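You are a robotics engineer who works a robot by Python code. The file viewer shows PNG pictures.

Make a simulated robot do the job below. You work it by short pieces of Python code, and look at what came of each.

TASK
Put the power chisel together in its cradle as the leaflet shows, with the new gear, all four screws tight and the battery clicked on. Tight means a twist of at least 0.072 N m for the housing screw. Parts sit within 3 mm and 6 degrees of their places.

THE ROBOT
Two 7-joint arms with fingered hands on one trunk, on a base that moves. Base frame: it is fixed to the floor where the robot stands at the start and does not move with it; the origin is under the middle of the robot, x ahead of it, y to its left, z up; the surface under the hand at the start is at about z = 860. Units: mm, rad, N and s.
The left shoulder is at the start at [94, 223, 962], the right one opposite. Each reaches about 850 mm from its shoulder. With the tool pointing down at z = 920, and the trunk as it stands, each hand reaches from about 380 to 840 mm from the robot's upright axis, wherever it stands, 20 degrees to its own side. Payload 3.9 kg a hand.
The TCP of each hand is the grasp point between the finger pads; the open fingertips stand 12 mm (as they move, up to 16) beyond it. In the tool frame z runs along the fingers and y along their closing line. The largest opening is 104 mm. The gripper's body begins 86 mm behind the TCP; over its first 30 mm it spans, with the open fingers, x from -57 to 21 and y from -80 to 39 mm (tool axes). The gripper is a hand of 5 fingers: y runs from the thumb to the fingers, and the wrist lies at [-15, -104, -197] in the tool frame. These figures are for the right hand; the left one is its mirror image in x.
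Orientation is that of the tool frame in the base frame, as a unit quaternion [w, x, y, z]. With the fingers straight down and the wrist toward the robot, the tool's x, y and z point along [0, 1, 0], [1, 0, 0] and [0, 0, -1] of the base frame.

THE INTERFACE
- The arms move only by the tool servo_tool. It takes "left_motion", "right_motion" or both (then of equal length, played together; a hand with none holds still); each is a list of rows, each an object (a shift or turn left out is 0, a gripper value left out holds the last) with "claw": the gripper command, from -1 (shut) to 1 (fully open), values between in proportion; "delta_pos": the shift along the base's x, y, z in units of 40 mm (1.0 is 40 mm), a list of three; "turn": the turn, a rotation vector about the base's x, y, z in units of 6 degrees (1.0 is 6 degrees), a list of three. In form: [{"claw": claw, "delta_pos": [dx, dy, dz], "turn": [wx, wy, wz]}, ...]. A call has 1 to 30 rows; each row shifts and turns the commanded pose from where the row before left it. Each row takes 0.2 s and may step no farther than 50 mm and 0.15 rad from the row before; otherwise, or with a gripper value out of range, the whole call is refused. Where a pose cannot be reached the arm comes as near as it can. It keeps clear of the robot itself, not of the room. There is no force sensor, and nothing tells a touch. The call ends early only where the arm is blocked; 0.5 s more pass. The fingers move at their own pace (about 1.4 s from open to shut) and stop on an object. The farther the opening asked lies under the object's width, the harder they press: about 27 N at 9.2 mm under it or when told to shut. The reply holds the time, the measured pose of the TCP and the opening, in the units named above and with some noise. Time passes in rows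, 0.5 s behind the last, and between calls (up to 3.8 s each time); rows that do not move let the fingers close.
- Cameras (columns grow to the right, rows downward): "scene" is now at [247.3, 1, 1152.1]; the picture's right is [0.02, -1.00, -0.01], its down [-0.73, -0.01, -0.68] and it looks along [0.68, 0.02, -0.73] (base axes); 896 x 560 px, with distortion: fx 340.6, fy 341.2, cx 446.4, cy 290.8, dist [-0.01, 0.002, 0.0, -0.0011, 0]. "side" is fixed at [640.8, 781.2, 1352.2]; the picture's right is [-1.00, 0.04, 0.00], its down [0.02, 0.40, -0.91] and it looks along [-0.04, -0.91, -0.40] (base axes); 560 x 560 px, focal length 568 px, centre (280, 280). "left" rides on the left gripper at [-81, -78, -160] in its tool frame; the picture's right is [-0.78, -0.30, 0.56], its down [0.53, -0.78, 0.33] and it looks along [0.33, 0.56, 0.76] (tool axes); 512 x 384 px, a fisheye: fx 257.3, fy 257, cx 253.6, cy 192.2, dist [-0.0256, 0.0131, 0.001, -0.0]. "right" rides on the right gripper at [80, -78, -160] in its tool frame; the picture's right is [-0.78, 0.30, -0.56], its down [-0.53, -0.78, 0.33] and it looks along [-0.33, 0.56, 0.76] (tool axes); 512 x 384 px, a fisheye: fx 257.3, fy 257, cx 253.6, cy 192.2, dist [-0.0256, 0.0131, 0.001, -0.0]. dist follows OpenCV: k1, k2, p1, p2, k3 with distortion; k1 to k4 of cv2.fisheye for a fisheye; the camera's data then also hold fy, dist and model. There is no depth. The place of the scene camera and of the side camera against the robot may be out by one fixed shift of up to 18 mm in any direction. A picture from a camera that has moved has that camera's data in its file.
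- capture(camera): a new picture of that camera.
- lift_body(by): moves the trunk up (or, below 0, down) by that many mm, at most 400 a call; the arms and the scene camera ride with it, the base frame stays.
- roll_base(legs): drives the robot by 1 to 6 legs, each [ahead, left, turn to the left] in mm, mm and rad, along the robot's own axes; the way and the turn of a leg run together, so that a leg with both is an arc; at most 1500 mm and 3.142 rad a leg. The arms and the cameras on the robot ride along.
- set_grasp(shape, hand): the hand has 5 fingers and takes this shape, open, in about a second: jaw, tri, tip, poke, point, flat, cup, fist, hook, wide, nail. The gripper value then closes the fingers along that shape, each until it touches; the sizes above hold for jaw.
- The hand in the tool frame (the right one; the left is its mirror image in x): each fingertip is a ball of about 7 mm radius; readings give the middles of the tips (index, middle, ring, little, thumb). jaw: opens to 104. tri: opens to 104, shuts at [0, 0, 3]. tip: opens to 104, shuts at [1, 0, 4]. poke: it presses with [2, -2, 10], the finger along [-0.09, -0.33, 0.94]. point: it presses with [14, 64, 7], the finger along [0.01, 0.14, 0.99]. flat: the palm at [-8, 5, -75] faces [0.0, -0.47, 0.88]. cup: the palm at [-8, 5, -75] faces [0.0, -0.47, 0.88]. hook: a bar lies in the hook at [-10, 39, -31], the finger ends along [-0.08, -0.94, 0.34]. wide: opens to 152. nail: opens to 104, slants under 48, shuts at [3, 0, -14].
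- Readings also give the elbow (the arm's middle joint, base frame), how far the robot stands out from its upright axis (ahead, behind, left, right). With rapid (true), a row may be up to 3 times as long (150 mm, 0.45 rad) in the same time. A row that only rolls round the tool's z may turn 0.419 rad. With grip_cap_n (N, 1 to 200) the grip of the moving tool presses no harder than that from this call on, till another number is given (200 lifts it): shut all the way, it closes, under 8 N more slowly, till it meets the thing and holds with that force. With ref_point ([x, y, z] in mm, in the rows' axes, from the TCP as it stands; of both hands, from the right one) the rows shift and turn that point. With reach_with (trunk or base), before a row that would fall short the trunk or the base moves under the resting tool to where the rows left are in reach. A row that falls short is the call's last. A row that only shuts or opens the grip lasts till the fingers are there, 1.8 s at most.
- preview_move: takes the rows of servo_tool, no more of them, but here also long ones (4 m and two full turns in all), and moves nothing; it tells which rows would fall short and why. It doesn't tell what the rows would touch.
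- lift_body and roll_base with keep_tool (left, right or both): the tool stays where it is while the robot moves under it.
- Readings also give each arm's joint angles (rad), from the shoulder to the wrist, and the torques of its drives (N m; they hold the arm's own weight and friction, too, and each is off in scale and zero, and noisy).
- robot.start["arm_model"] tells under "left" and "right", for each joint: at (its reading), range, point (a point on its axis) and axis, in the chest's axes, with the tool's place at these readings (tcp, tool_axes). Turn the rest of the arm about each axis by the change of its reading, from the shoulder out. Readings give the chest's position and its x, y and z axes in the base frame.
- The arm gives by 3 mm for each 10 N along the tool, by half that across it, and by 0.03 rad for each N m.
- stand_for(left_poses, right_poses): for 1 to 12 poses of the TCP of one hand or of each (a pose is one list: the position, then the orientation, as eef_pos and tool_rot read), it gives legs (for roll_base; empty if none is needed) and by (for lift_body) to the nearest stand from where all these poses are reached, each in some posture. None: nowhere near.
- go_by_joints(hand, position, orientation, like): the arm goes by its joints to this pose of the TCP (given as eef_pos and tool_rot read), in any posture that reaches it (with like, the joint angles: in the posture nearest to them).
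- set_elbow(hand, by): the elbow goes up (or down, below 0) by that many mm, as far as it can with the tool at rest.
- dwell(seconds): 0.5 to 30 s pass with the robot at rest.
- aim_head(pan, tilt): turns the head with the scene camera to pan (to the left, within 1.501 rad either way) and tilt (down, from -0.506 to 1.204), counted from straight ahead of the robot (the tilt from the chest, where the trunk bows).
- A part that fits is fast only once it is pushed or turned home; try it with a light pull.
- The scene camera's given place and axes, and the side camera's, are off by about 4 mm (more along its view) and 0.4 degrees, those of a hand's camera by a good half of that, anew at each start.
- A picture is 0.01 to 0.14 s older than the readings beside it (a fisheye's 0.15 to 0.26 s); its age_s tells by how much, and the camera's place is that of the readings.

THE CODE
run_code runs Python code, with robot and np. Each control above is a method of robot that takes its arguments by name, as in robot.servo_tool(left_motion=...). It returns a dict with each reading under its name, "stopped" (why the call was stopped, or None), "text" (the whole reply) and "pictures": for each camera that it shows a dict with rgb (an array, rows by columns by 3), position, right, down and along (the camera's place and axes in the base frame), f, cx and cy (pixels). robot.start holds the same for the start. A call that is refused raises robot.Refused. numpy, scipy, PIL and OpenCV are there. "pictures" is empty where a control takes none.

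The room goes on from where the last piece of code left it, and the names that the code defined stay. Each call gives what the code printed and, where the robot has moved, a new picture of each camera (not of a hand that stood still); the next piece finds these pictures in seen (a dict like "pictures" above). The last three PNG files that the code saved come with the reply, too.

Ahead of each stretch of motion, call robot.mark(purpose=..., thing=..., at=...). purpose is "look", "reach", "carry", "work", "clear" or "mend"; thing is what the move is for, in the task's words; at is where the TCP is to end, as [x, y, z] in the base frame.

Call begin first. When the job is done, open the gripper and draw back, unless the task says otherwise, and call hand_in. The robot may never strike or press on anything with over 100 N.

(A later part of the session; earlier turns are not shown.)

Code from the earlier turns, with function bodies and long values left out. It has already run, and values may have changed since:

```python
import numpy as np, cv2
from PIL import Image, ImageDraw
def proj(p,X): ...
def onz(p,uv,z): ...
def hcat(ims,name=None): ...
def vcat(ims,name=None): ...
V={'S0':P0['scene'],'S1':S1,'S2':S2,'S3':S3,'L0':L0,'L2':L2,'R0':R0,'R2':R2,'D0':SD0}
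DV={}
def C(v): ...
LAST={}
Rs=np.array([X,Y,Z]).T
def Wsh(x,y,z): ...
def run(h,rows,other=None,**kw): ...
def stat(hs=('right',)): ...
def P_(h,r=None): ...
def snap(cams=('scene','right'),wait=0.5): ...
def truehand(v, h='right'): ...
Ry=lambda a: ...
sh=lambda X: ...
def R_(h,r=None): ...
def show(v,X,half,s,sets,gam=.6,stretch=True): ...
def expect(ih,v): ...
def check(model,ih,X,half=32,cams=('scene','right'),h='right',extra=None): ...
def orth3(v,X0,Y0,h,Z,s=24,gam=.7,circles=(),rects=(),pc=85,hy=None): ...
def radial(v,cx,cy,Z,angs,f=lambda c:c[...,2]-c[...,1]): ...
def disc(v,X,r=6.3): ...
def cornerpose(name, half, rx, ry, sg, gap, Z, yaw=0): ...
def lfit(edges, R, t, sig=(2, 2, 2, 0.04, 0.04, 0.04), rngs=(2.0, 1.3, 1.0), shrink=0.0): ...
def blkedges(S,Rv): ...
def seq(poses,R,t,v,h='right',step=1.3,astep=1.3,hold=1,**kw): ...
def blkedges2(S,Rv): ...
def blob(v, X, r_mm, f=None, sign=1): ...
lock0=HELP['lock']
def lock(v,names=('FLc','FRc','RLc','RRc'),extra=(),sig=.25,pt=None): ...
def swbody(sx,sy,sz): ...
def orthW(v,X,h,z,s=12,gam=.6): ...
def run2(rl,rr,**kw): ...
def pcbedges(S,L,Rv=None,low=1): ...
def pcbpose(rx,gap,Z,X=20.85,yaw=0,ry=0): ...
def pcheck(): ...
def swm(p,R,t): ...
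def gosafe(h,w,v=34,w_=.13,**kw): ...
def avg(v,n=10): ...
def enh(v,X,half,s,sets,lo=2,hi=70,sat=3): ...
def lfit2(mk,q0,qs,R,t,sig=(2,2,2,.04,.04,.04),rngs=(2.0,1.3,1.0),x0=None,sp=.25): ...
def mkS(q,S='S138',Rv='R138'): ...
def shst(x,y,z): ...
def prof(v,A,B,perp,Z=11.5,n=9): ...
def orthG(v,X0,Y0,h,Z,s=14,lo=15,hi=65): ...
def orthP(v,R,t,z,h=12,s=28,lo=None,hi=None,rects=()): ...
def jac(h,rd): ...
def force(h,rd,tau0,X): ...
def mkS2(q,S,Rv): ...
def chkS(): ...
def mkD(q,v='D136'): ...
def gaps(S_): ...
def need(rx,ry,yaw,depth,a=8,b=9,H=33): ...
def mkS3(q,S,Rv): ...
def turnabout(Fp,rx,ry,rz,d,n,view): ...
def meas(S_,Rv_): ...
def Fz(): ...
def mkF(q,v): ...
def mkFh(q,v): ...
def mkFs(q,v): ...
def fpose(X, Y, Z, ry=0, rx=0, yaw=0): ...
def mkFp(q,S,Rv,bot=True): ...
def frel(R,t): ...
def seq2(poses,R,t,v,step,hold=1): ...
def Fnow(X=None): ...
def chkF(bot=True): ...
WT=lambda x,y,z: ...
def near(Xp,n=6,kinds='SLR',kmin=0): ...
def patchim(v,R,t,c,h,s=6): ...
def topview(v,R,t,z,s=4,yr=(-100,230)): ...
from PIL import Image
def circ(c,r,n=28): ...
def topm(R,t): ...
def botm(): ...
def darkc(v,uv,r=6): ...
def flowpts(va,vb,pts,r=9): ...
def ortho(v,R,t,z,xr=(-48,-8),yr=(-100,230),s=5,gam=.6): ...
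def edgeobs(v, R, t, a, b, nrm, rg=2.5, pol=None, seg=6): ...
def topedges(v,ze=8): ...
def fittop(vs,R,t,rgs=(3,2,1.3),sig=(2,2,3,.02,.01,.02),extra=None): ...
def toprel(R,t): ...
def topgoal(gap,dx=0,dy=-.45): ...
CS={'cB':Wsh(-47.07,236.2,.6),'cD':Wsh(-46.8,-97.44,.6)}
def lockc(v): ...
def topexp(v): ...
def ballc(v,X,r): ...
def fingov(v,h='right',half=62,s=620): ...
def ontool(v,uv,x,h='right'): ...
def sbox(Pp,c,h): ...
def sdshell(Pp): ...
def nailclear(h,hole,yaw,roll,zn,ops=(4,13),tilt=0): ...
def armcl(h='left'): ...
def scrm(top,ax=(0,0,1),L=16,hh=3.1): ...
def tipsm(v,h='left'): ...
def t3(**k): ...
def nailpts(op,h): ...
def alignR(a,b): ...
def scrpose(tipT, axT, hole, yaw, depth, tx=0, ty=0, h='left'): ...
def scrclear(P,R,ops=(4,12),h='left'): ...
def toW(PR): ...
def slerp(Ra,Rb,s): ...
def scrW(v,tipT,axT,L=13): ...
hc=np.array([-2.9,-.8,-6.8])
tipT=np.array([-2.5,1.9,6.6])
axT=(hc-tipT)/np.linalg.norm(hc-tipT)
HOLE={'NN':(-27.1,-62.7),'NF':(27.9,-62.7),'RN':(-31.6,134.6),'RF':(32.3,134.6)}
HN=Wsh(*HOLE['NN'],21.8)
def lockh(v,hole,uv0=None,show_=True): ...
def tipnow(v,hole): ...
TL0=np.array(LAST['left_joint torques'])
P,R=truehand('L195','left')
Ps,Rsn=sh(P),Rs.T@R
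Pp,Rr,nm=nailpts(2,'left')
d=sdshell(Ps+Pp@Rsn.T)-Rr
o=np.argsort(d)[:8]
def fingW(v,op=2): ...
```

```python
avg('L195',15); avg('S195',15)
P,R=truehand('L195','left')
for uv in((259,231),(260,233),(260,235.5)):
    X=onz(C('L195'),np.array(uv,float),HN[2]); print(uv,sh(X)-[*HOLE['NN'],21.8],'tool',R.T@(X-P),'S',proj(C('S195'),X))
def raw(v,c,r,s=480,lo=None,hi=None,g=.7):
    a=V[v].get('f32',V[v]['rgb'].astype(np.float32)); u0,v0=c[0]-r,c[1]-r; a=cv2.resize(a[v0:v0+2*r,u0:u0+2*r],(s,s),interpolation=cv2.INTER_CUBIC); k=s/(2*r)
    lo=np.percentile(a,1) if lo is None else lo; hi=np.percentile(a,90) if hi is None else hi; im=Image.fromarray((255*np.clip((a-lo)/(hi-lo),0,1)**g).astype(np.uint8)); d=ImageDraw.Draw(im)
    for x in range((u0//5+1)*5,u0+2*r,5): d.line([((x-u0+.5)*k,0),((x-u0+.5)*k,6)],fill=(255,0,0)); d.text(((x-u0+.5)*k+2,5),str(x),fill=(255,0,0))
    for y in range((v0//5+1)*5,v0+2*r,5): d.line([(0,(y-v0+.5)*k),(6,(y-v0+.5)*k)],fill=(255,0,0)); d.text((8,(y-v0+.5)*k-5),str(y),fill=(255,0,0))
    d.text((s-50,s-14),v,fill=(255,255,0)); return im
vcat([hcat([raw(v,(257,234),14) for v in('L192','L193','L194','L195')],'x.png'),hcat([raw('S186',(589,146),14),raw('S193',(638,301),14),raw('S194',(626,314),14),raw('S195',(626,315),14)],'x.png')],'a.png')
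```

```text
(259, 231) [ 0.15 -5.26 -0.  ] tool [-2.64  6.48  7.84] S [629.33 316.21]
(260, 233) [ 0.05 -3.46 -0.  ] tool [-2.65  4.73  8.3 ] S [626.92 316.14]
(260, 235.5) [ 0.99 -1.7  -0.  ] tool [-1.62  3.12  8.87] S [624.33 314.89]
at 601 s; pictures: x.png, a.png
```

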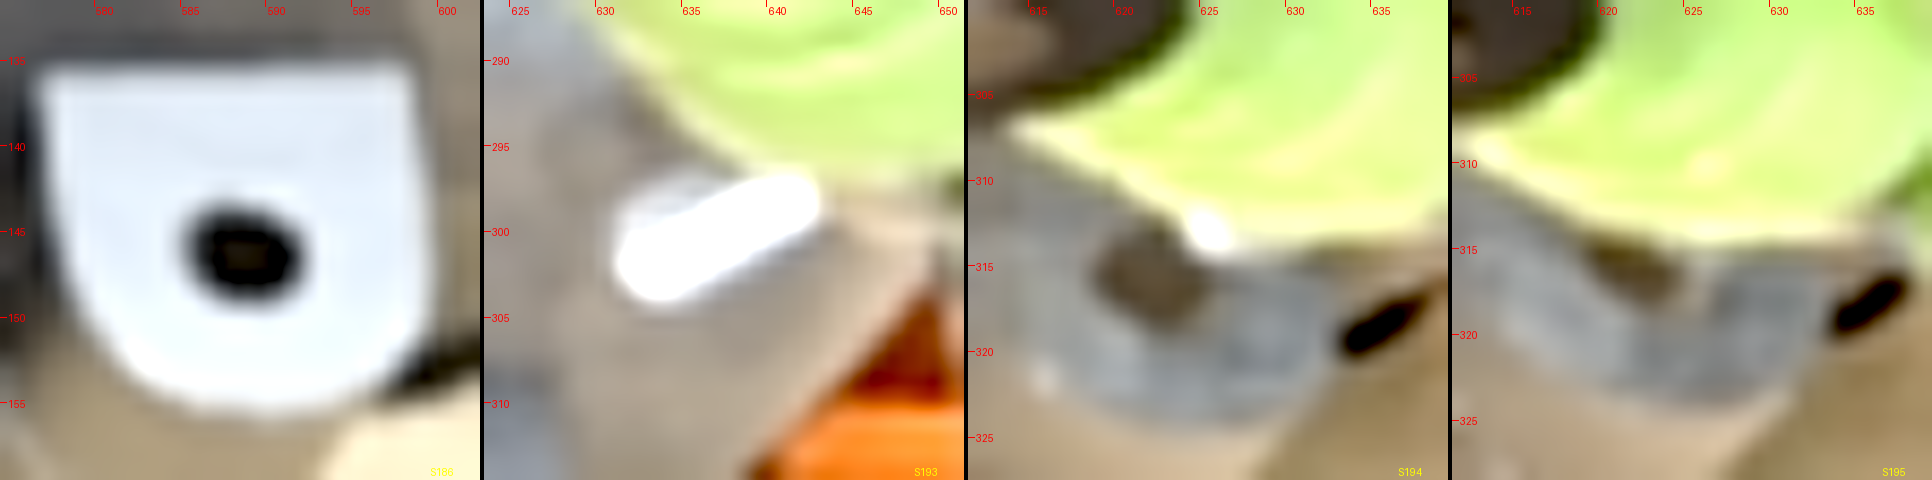

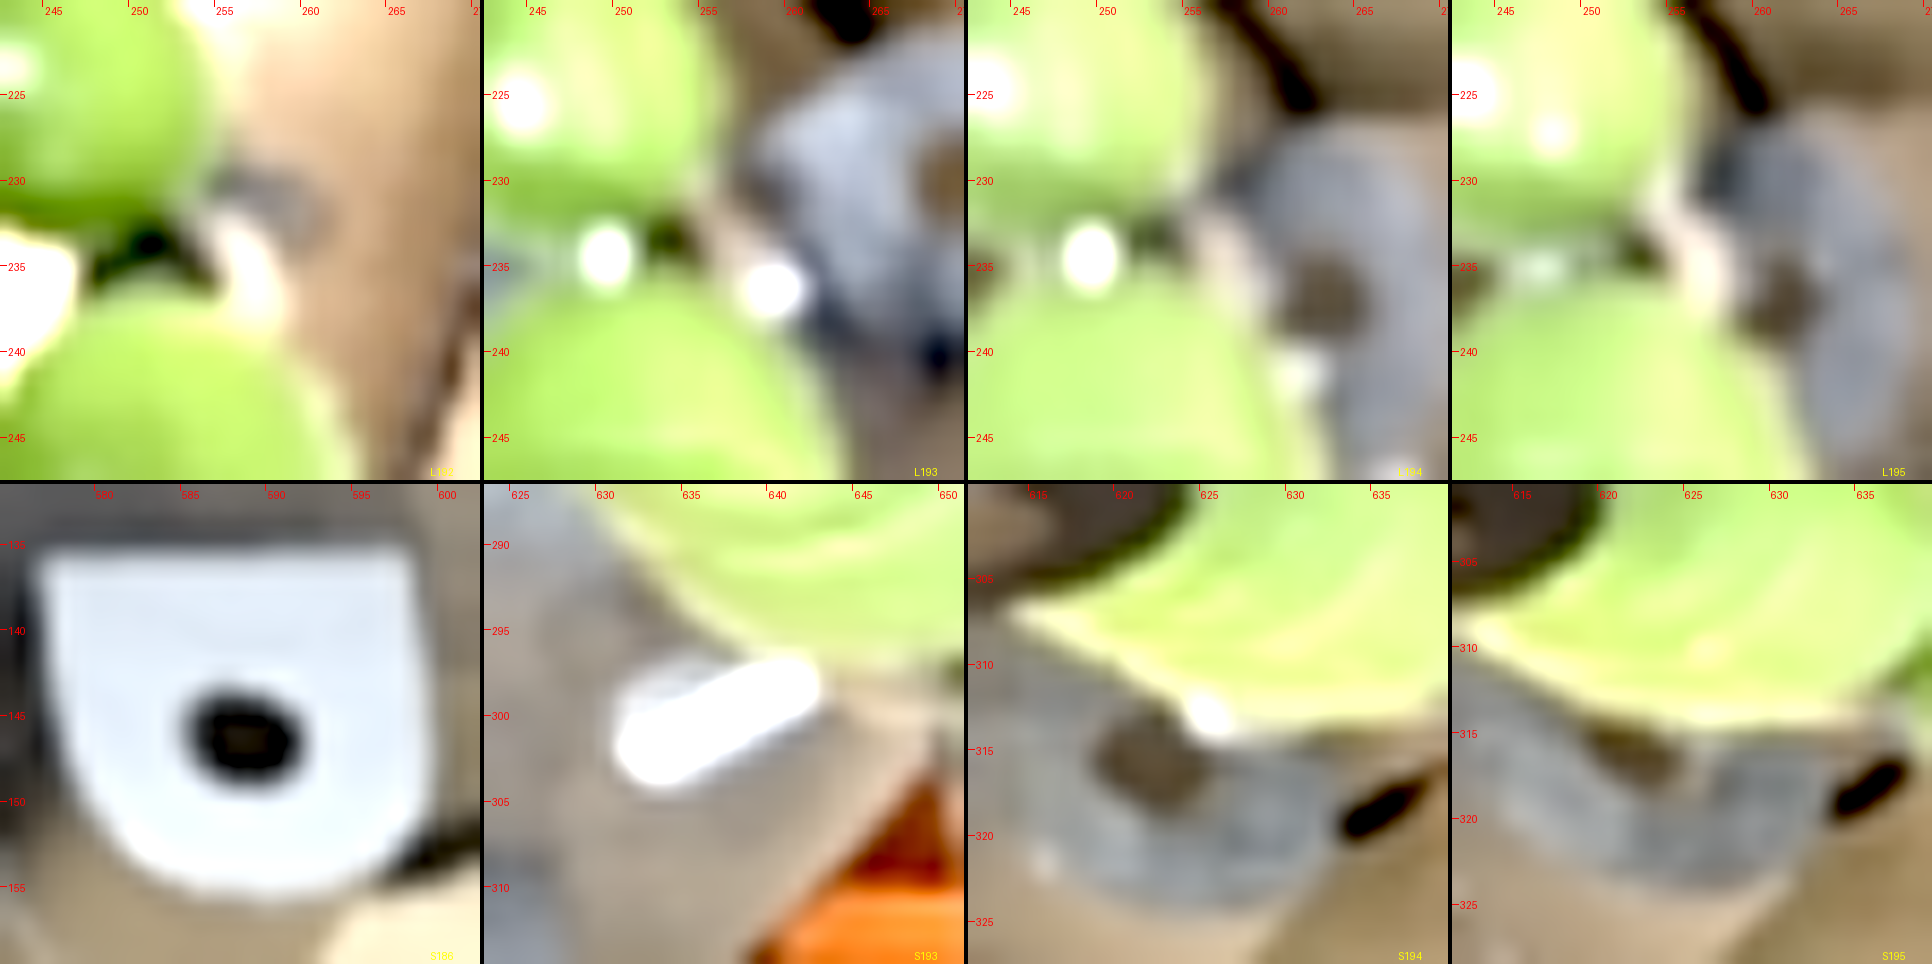

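```python
run('left',[shst(0,0,2.4),shst(-.4,1.,.8),shst(-.4,1.,0)]); stat(['left'])
snap(('scene','left')); avg('L196',12); avg('S196',12); print(force('left',LAST,TL0,HN)[0])
tipT=np.array([-1.9,3.2,8.9]); axT=(hc-tipT)/np.linalg.norm(hc-tipT)
lockh('L196',HOLE['NN']); tipnow('L196',HOLE['NN'])
vcat([hcat([raw(v,(257,234),14) for v in('L194','L195','L196')],'x.png'),hcat([raw(v,(626,314),14) for v in('S194','S195','S196')],'x.png')],'a.png')
hcat([enh(v,HN+[0,0,5],14,600,[((255,0,255),scrW('L196',tipT,axT,L=14.5)),((255,255,0),[circ(HN,2.4),circ(HN,8,60)])],lo=3,hi=85,sat=1.5) for v in('L196','S196')],'b.png')
```

```text
left t 602.5 [ 375.42 -378.78  910.38] ypr [-85.77  14.76   8.93] open 0.8 q [ 2.19  0.13 -1.34  1.84  1.72 -1.39  0.22] m-c [-0.2  -2.77  0.1 ]
views ['S196', 'L196']
[-0.2   0.62  0.53]
L196 1 holes; px before [-0.9 -1.8] after [-0. -0.]
tip rel hole [0.73 0.38 1.5 ] axis meets top at [1.05 0.41] slant [-12.1  -1.2]
at 603 s; pictures: scene, side, x.png, a.png, b.png
```

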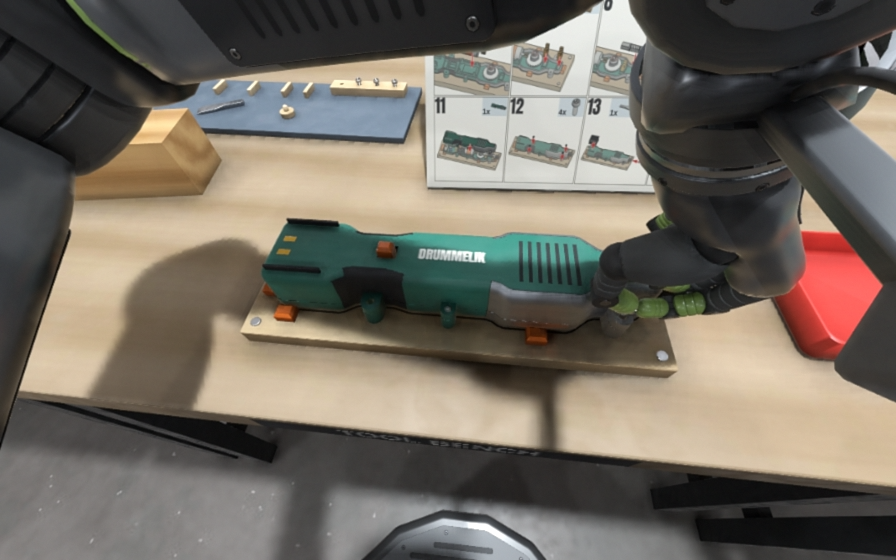

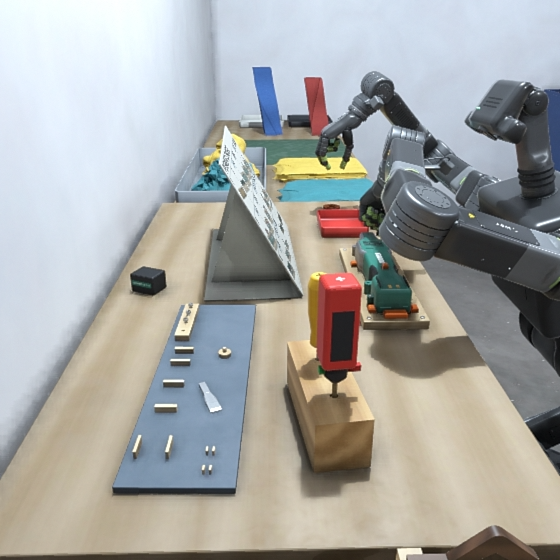

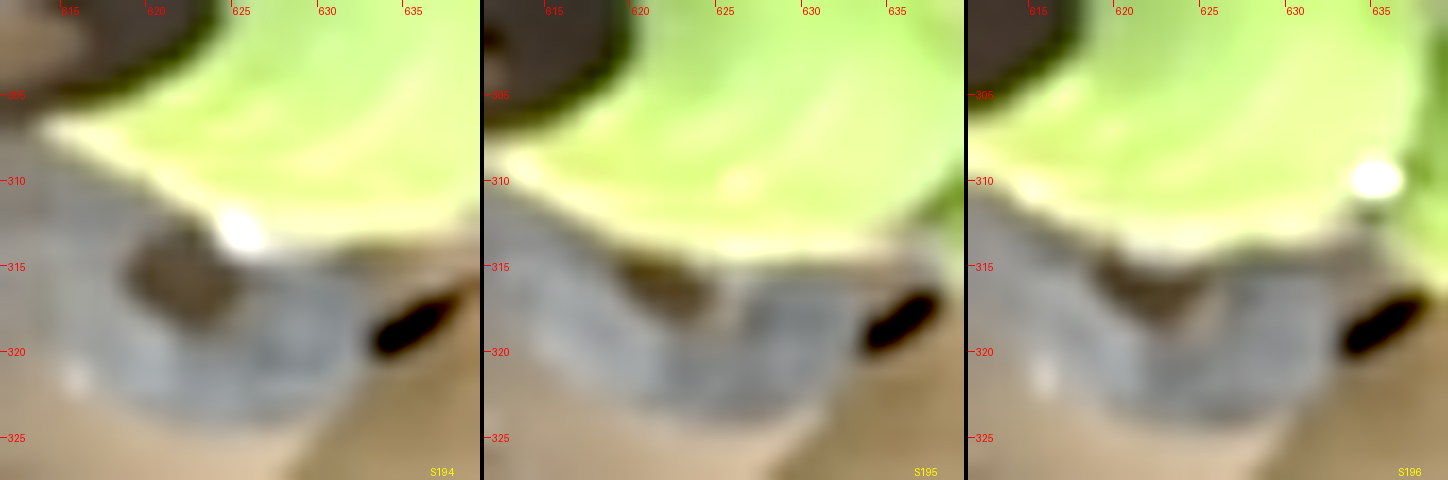

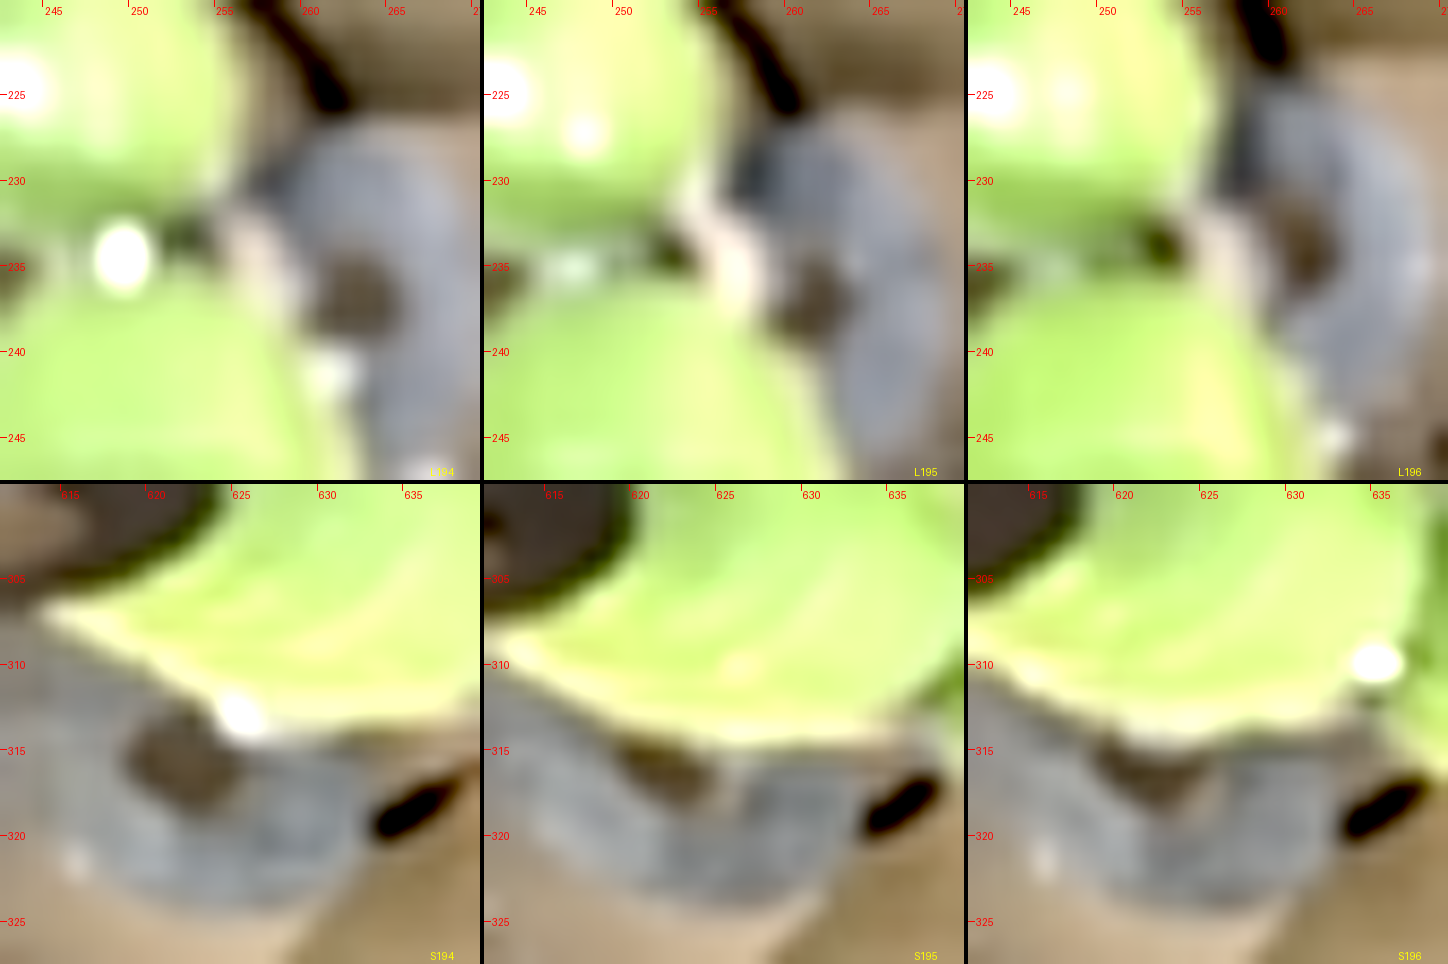

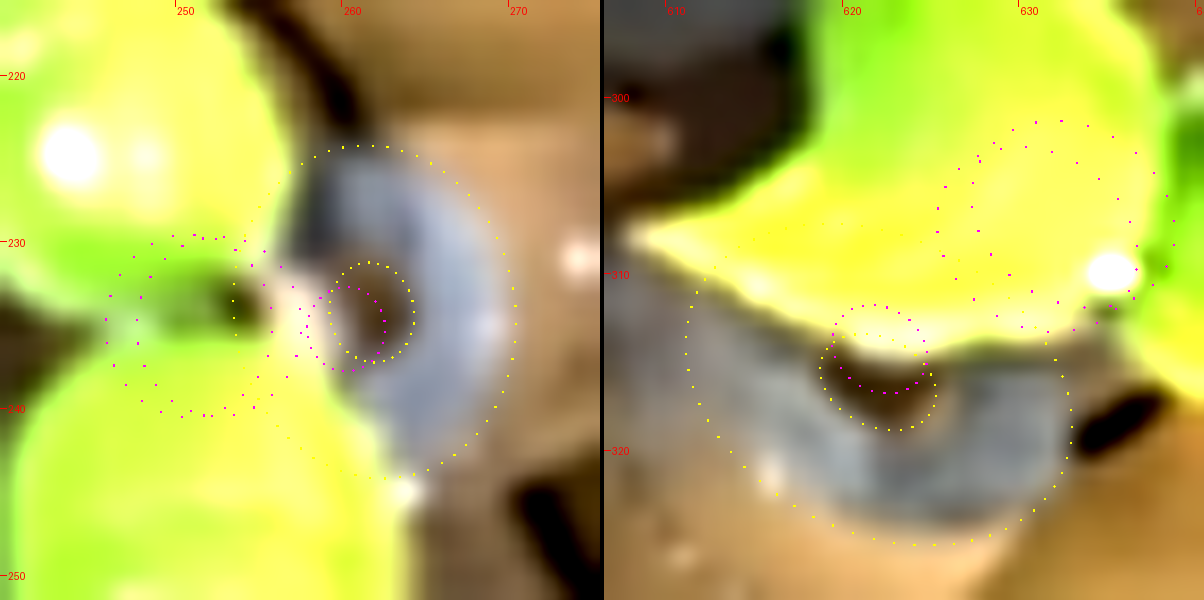

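```python
tipT=np.array([-.7,3.2,8.9]); axT=(hc-tipT)/np.linalg.norm(hc-tipT)
run('left',[shst(-1.,-.15,0),shst(-.9,-.15,-.4),shst(0,0,-1.4),shst(.3,0,-1.4)]); stat(['left'])
snap(('scene','left')); avg('L197',10); avg('S197',10); print(force('left',LAST,TL0,HN)[0])
lockh('L197',HOLE['NN']); tipnow('L197',HOLE['NN'])
vcat([hcat([raw(v,(257,234),14) for v in('L195','L196','L197')],'x.png'),hcat([raw(v,(626,314),14) for v in('S195','S196','S197')],'x.png')],'a.png')
```

```text
left t 604.3 [ 372.56 -378.65  907.94] ypr [-85.79  14.71   8.95] open 0.9 q [ 2.19  0.13 -1.34  1.84  1.72 -1.39  0.23] m-c [-1.45 -2.37  0.87]
views ['S197', 'L197']
[-0.02 -0.17 -0.19]
L197 1 holes; px before [-0.5  0.2] after [-0.  0.]
tip rel hole [ 1.44 -0.25 -2.63] axis meets top at [ 0.66 -0.31] slant [-16.4  -1.4]
at 605 s; pictures: scene, left, side, x.png, a.png
```

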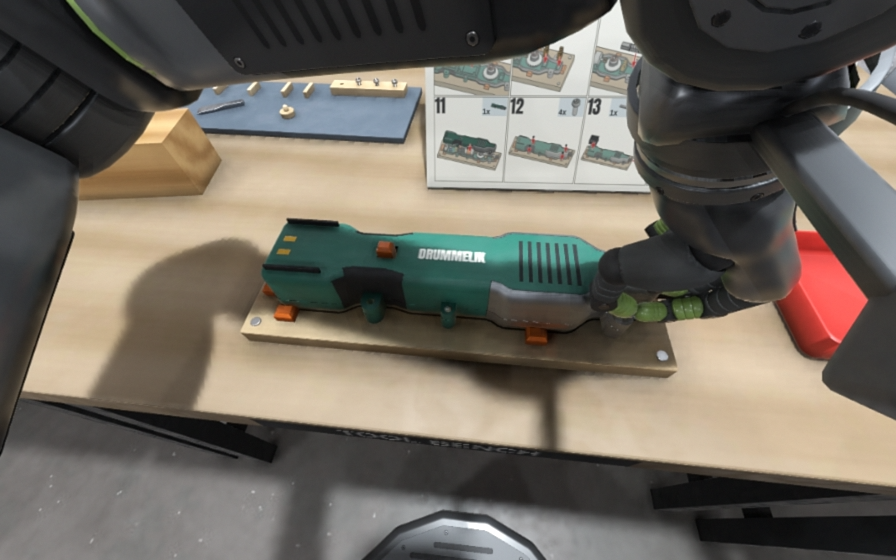

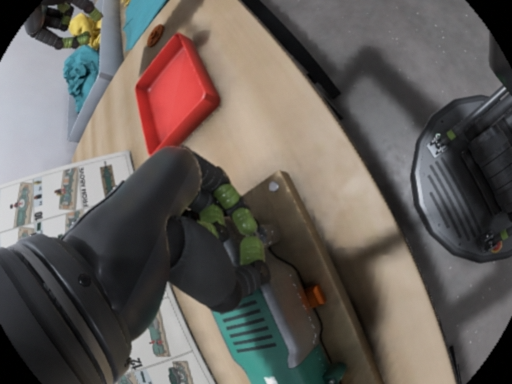

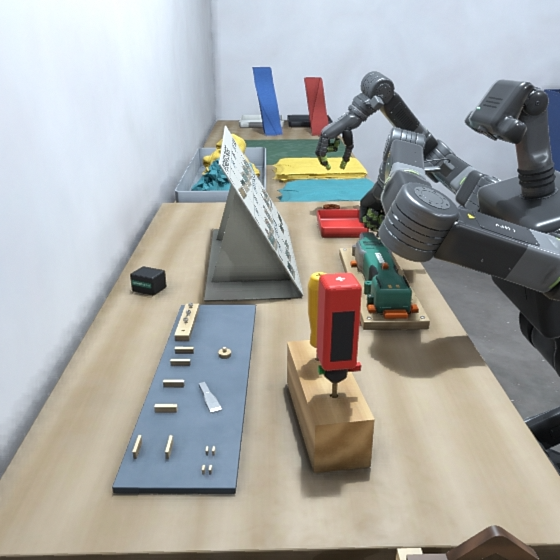

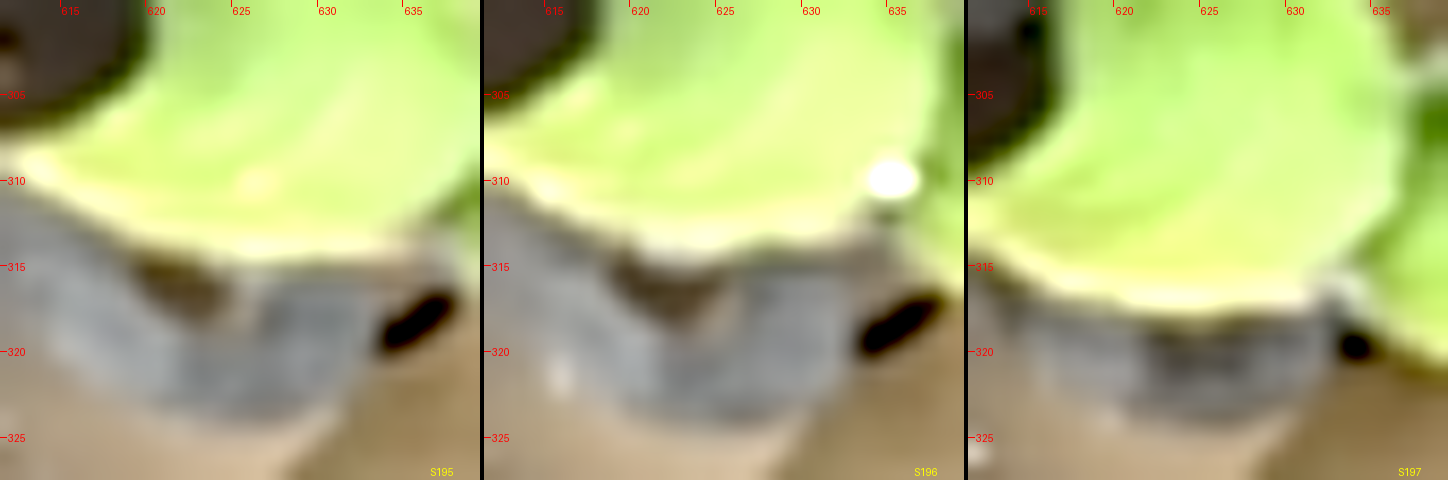

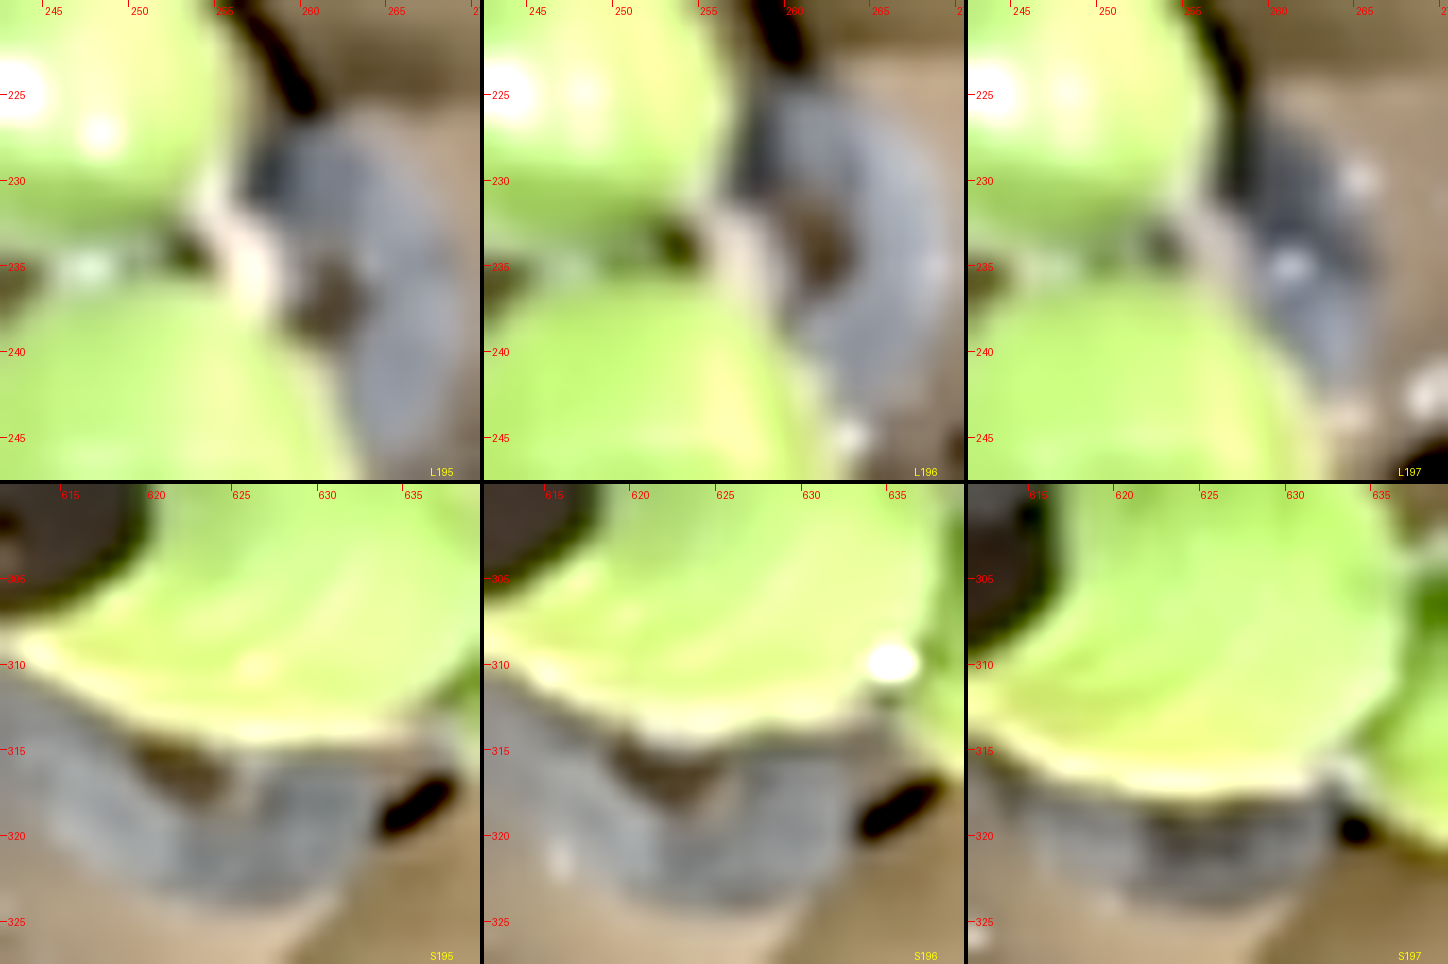

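```python
run('left',[shst(.9,0,-1.2),shst(.8,0,-1.4),shst(.6,0,-1.4)]); stat(['left']); print(force('left',LAST,TL0,HN)[0])
snap(('scene','left')); avg('L198',6); avg('S198',6); print(force('left',LAST,TL0,HN)[0])
lockh('L198',HOLE['NN']); tipnow('L198',HOLE['NN']); P,R=truehand('L198','left'); print(scrclear(sh(P),Rs.T@R,ops=(1,10)))
vcat([hcat([raw(v,(257,234),18) for v in('L197','L198')],'x.png'),hcat([raw(v,(626,314),18) for v in('S197','S198')],'x.png')],'a.png')
```

```text
left t 605.6 [ 375.72 -380.88  905.65] ypr [-85.73  14.57   9.07] open 0.3 q [ 2.18  0.13 -1.35  1.84  1.71 -1.38  0.22] m-c [-0.58 -4.55  2.58]
[-0.73  0.39  4.52]
views ['S198', 'L198']
[-0.55 -0.82  3.93]
L198 1 holes; px before [-0.6 -0.1] after [-0. -0.]
tip rel hole [ 2.71 -0.72 -3.49] axis meets top at [ 1.68 -0.8 ] slant [-16.5  -1.3]
(2.9, 't0.8')
at 606 s; pictures: scene, side, x.png, a.png
```

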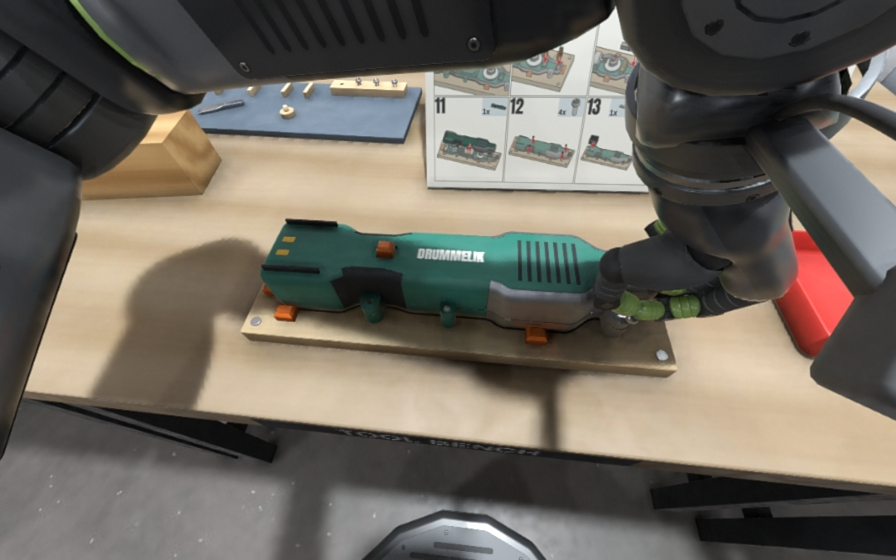

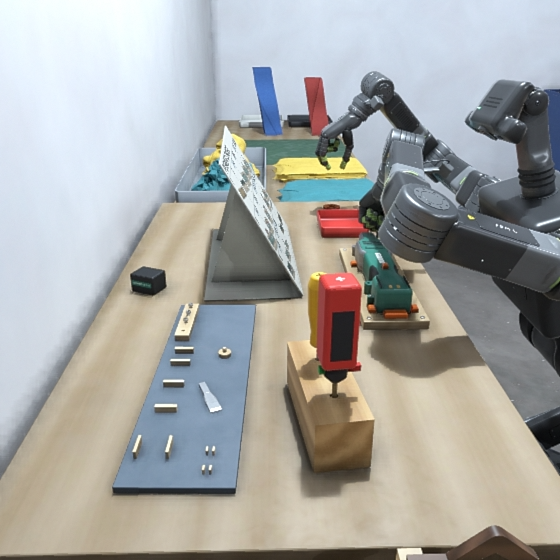

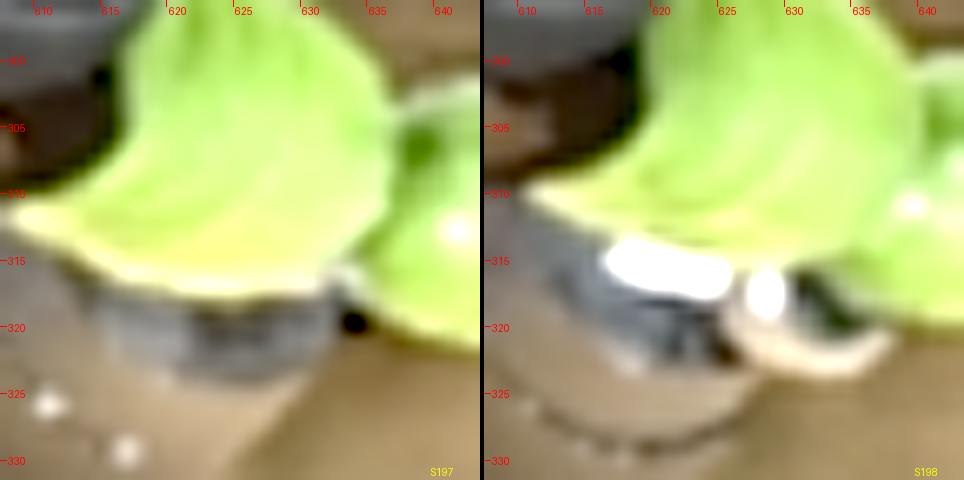

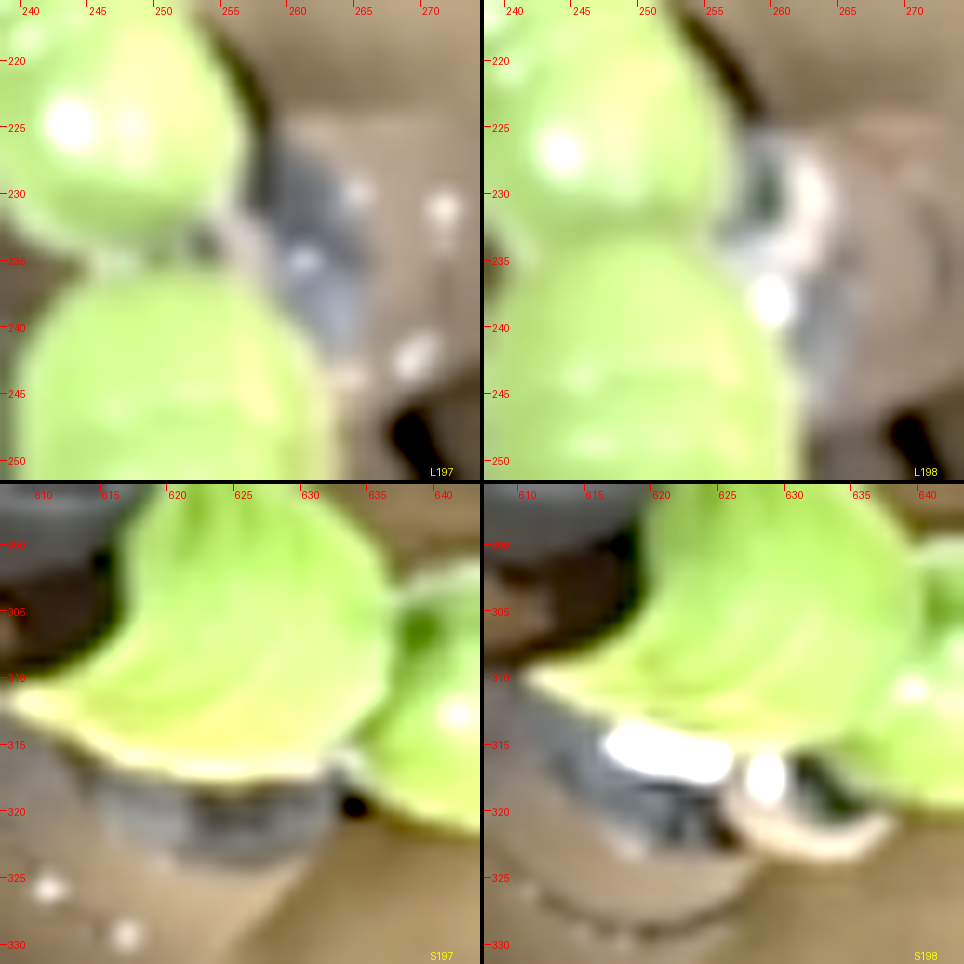

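```python
avg('L198',15); avg('S198',15)
P,R=truehand('L198','left')
h_=t3(L198=(259.5,229.8),S198=(632.3,317.5)); print('head top',sh(h_)-[*HOLE['NN'],21.8],'tool',R.T@(h_-P),[(proj(C(v),h_)-uv).round(1) for v,uv in zip(('L198','S198'),((259.5,229.8),(632.3,317.5)))])
for z in(0,2,4): print(z,sh(onz(C('S198'),np.array([618.5,314.5]),HN[2]+z))-[*HOLE['NN'],21.8])
print(proj(C('S198'),HN),proj(C('L198'),HN),LAST['left_fingertips'])
hcat([raw('L198',(257,234),16,800,hi=200,g=.7),raw('S198',(626,316),16,800,hi=220,g=.6)],'a.png')
```

```text
head top [-8.21 -2.   10.6 ] tool [-9.4  -0.09 -6.37] [array([-0.9,  0.3]), array([-0.1,  0.9])]
0 [ 0.91  2.16 -0.  ]
2 [-0.35  3.12  2.  ]
4 [-1.61  4.08  4.  ]
[621.61 315.75] [259.5  235.82] [[-3.9, 2.4, -15.2], [8.8, -2.9, -54.9], [24.8, -5.2, -62.2], [36.5, -6.4, -68.1], [-1.7, -8.2, -16.1]]
at 606 s; pictures: a.png
```

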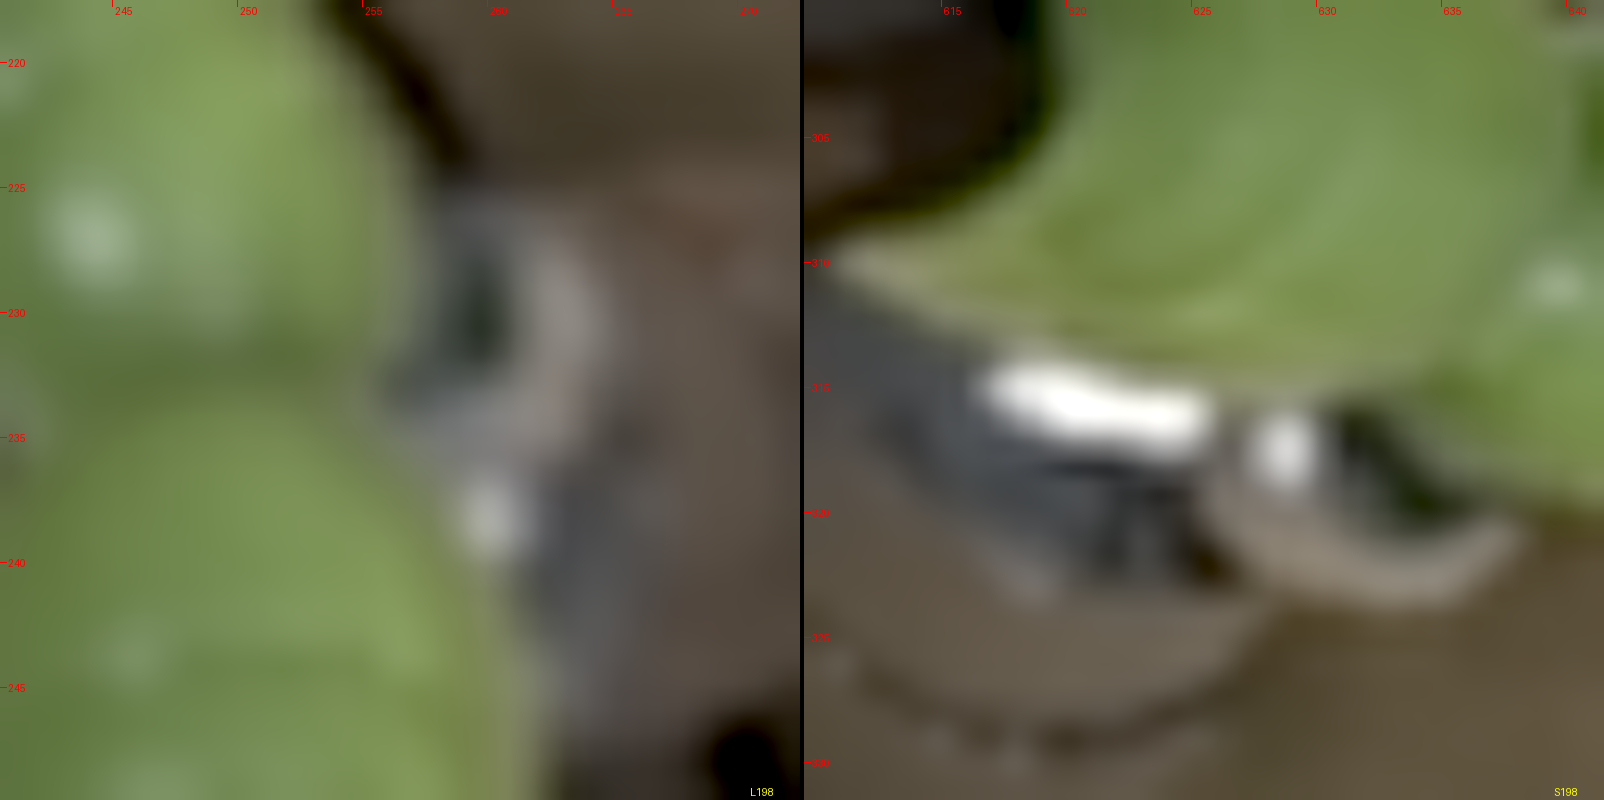

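```python
H3=np.array([*HOLE['NN'],21.8])
for v in('L198','S198'): d=sh(C(v)['position'])-H3; print(v,d,d/np.linalg.norm(d))
for la,sa in(((259.5,239.5),(618.5,314.7)),((260,238.5),(620,315.3)),((259,241),(618.5,314.7))):
    a=t3(L198=la,S198=sa); print(sh(a)-H3,[(proj(C(v),a)-uv).round(1) for v,uv in zip(('L198','S198'),(la,sa))],np.linalg.norm(a-h_))
# check the two cameras against each other on the ear's rim and the fingertips
ims=[]
for v,hf in(('L198',17),('S198',17)):
    ims.append(show(v,HN+[0,0,6],hf,900,[((255,255,0),[circ(HN,2.4),circ(HN,8,60),circ(HN-[0,0,8],8,60),circ(HN-[0,0,21.8],8,60)]),((255,0,255),tipsm('L198'))],gam=.6))
hcat(ims,'a.png'); print(DV['L198'])
print([ (V[v]['rd']['chest position'],C(v)['position']) for v in('S194','S197','S198')])
for v in('S194','S197','S198'): print([ (blob(v,X,4)-proj(C(v),X)).round(2) for X in CS.values()])
```

```text
L198 [-107.85   30.98  164.81] [-0.54  0.16  0.83]
S198 [-143.45  112.42  229.66] [-0.49  0.38  0.78]
[-0.    2.86  1.6 ] [array([ 0.3, -0.1]), array([ 0.1, -0.3])] 13.114114533585562
[-1.5   2.63  3.  ] [array([0.1, 0. ]), array([-0.1, -0.1])] 11.146748404803999
[-1.73  4.33  5.  ] [array([ 0.8, -0.3]), array([ 0.2, -0.8])] 10.64706532336495
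[-0.4  -0.04  0.03 -0.    0.    0.  ]
[([50.0, -277.9, 973.7], array([ 233.32, -266.38, 1129.35])), ([51.6, -278.8, 973.0], array([ 233.22, -266.38, 1129.35])), ([51.3, -278.9, 973.0], array([ 232.82, -266.58, 1129.46]))]
[array([0.22, 0.15]), array([0.33, 0.02])]
[array([0.22, 0.15]), array([0.21, 0.16])]
[array([0.28, 0.02]), array([0.21, 0.16])]
at 606 s; pictures: a.png
```

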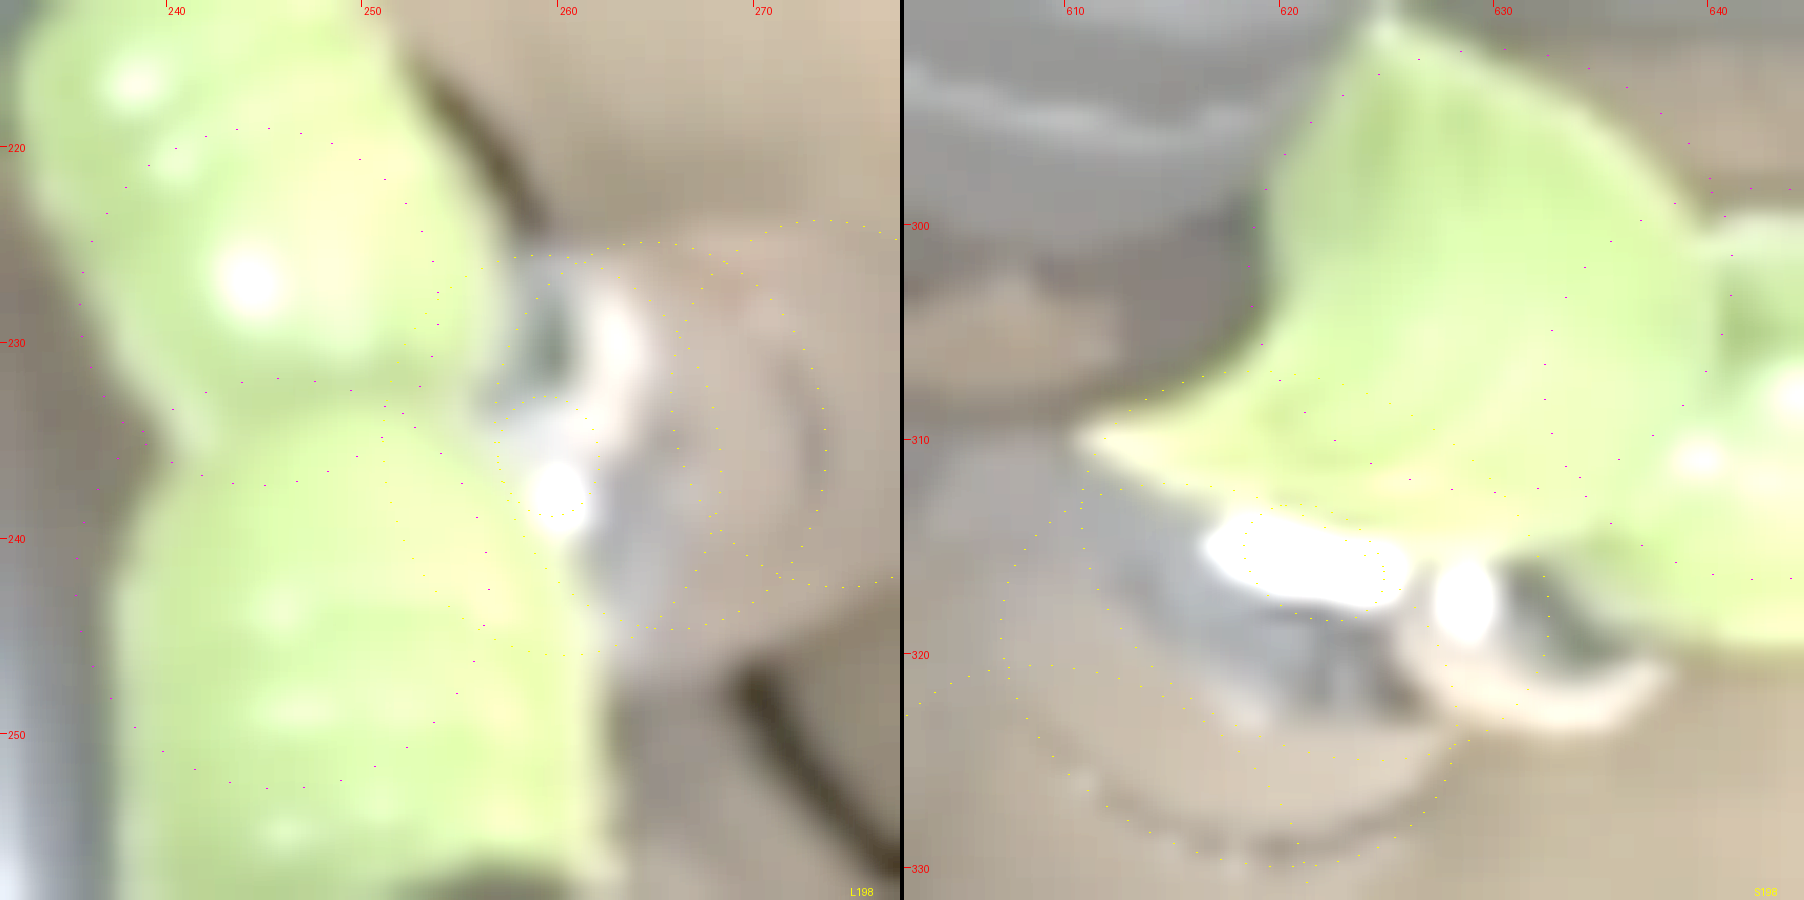

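```python
robot.mark(purpose='mend',thing='housing screw 1',at=[372.,-382.,906.])
BC=np.array([-3,-3,-15.6])
def wheel(deg,d,n=4,h='left'):
    P,R=P_(h),R_(h); Rr=Rs@Ry(-deg)@Rs.T; c=R@BC; rows=[]
    for i in range(n):
        Ra,Rb=Rs@Ry(-deg*i/n)@Rs.T,Rs@Ry(-deg*(i+1)/n)@Rs.T
        rows.append({'delta_pos':[float(x) for x in (-(Rb@c-Ra@c)+Rs@np.array(d,float)/n)/40],'turn':[float(x) for x in Rs@[0,-deg/6/n,0]]})
    return run(h,rows)
def bcrel(v):
    P,R=truehand(v,'left'); return sh(P+R@BC)-H3
# free torque as the pose changes: gravity model fitted on the free readings of this arm
print(bcrel('L198'))
wheel(10,(-.4,0,.5)); stat(['left']); print(LAST['left_fingertips'])
snap(('scene','left'),wait=0); avg('L199',8); avg('S199',8); lockh('L199',HOLE['NN']); print(bcrel('L199'),force('left',LAST,TL0,HN)[0])
vcat([hcat([raw(v,(257,234),18) for v in('L198','L199')],'x.png'),hcat([raw(v,(626,314),18) for v in('S198','S199')],'x.png')],'a.png')
```

```text
[-3.4  -1.26 21.13]
left t 607.5 [ 377.22 -380.69  906.06] ypr [-83.43  13.48  18.79] open 0.0 q [ 2.22  0.13 -1.39  1.94  1.57 -1.36  0.3 ] m-c [-1.24 -4.33  1.33]
[[-3.9, 2.4, -15.2], [8.4, -3.3, -55.9], [24.6, -5.8, -63.4], [35.1, -6.2, -69.5], [-1.7, -8.2, -16.1]]
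views ['S199', 'L199']
L199 1 holes; px before [-2.1 -0.7] after [-0. -0.]
[-3.91 -1.44 21.36] [-1.46 -0.38  5.14]
at 607 s; pictures: scene, left, side, x.png, a.png
```

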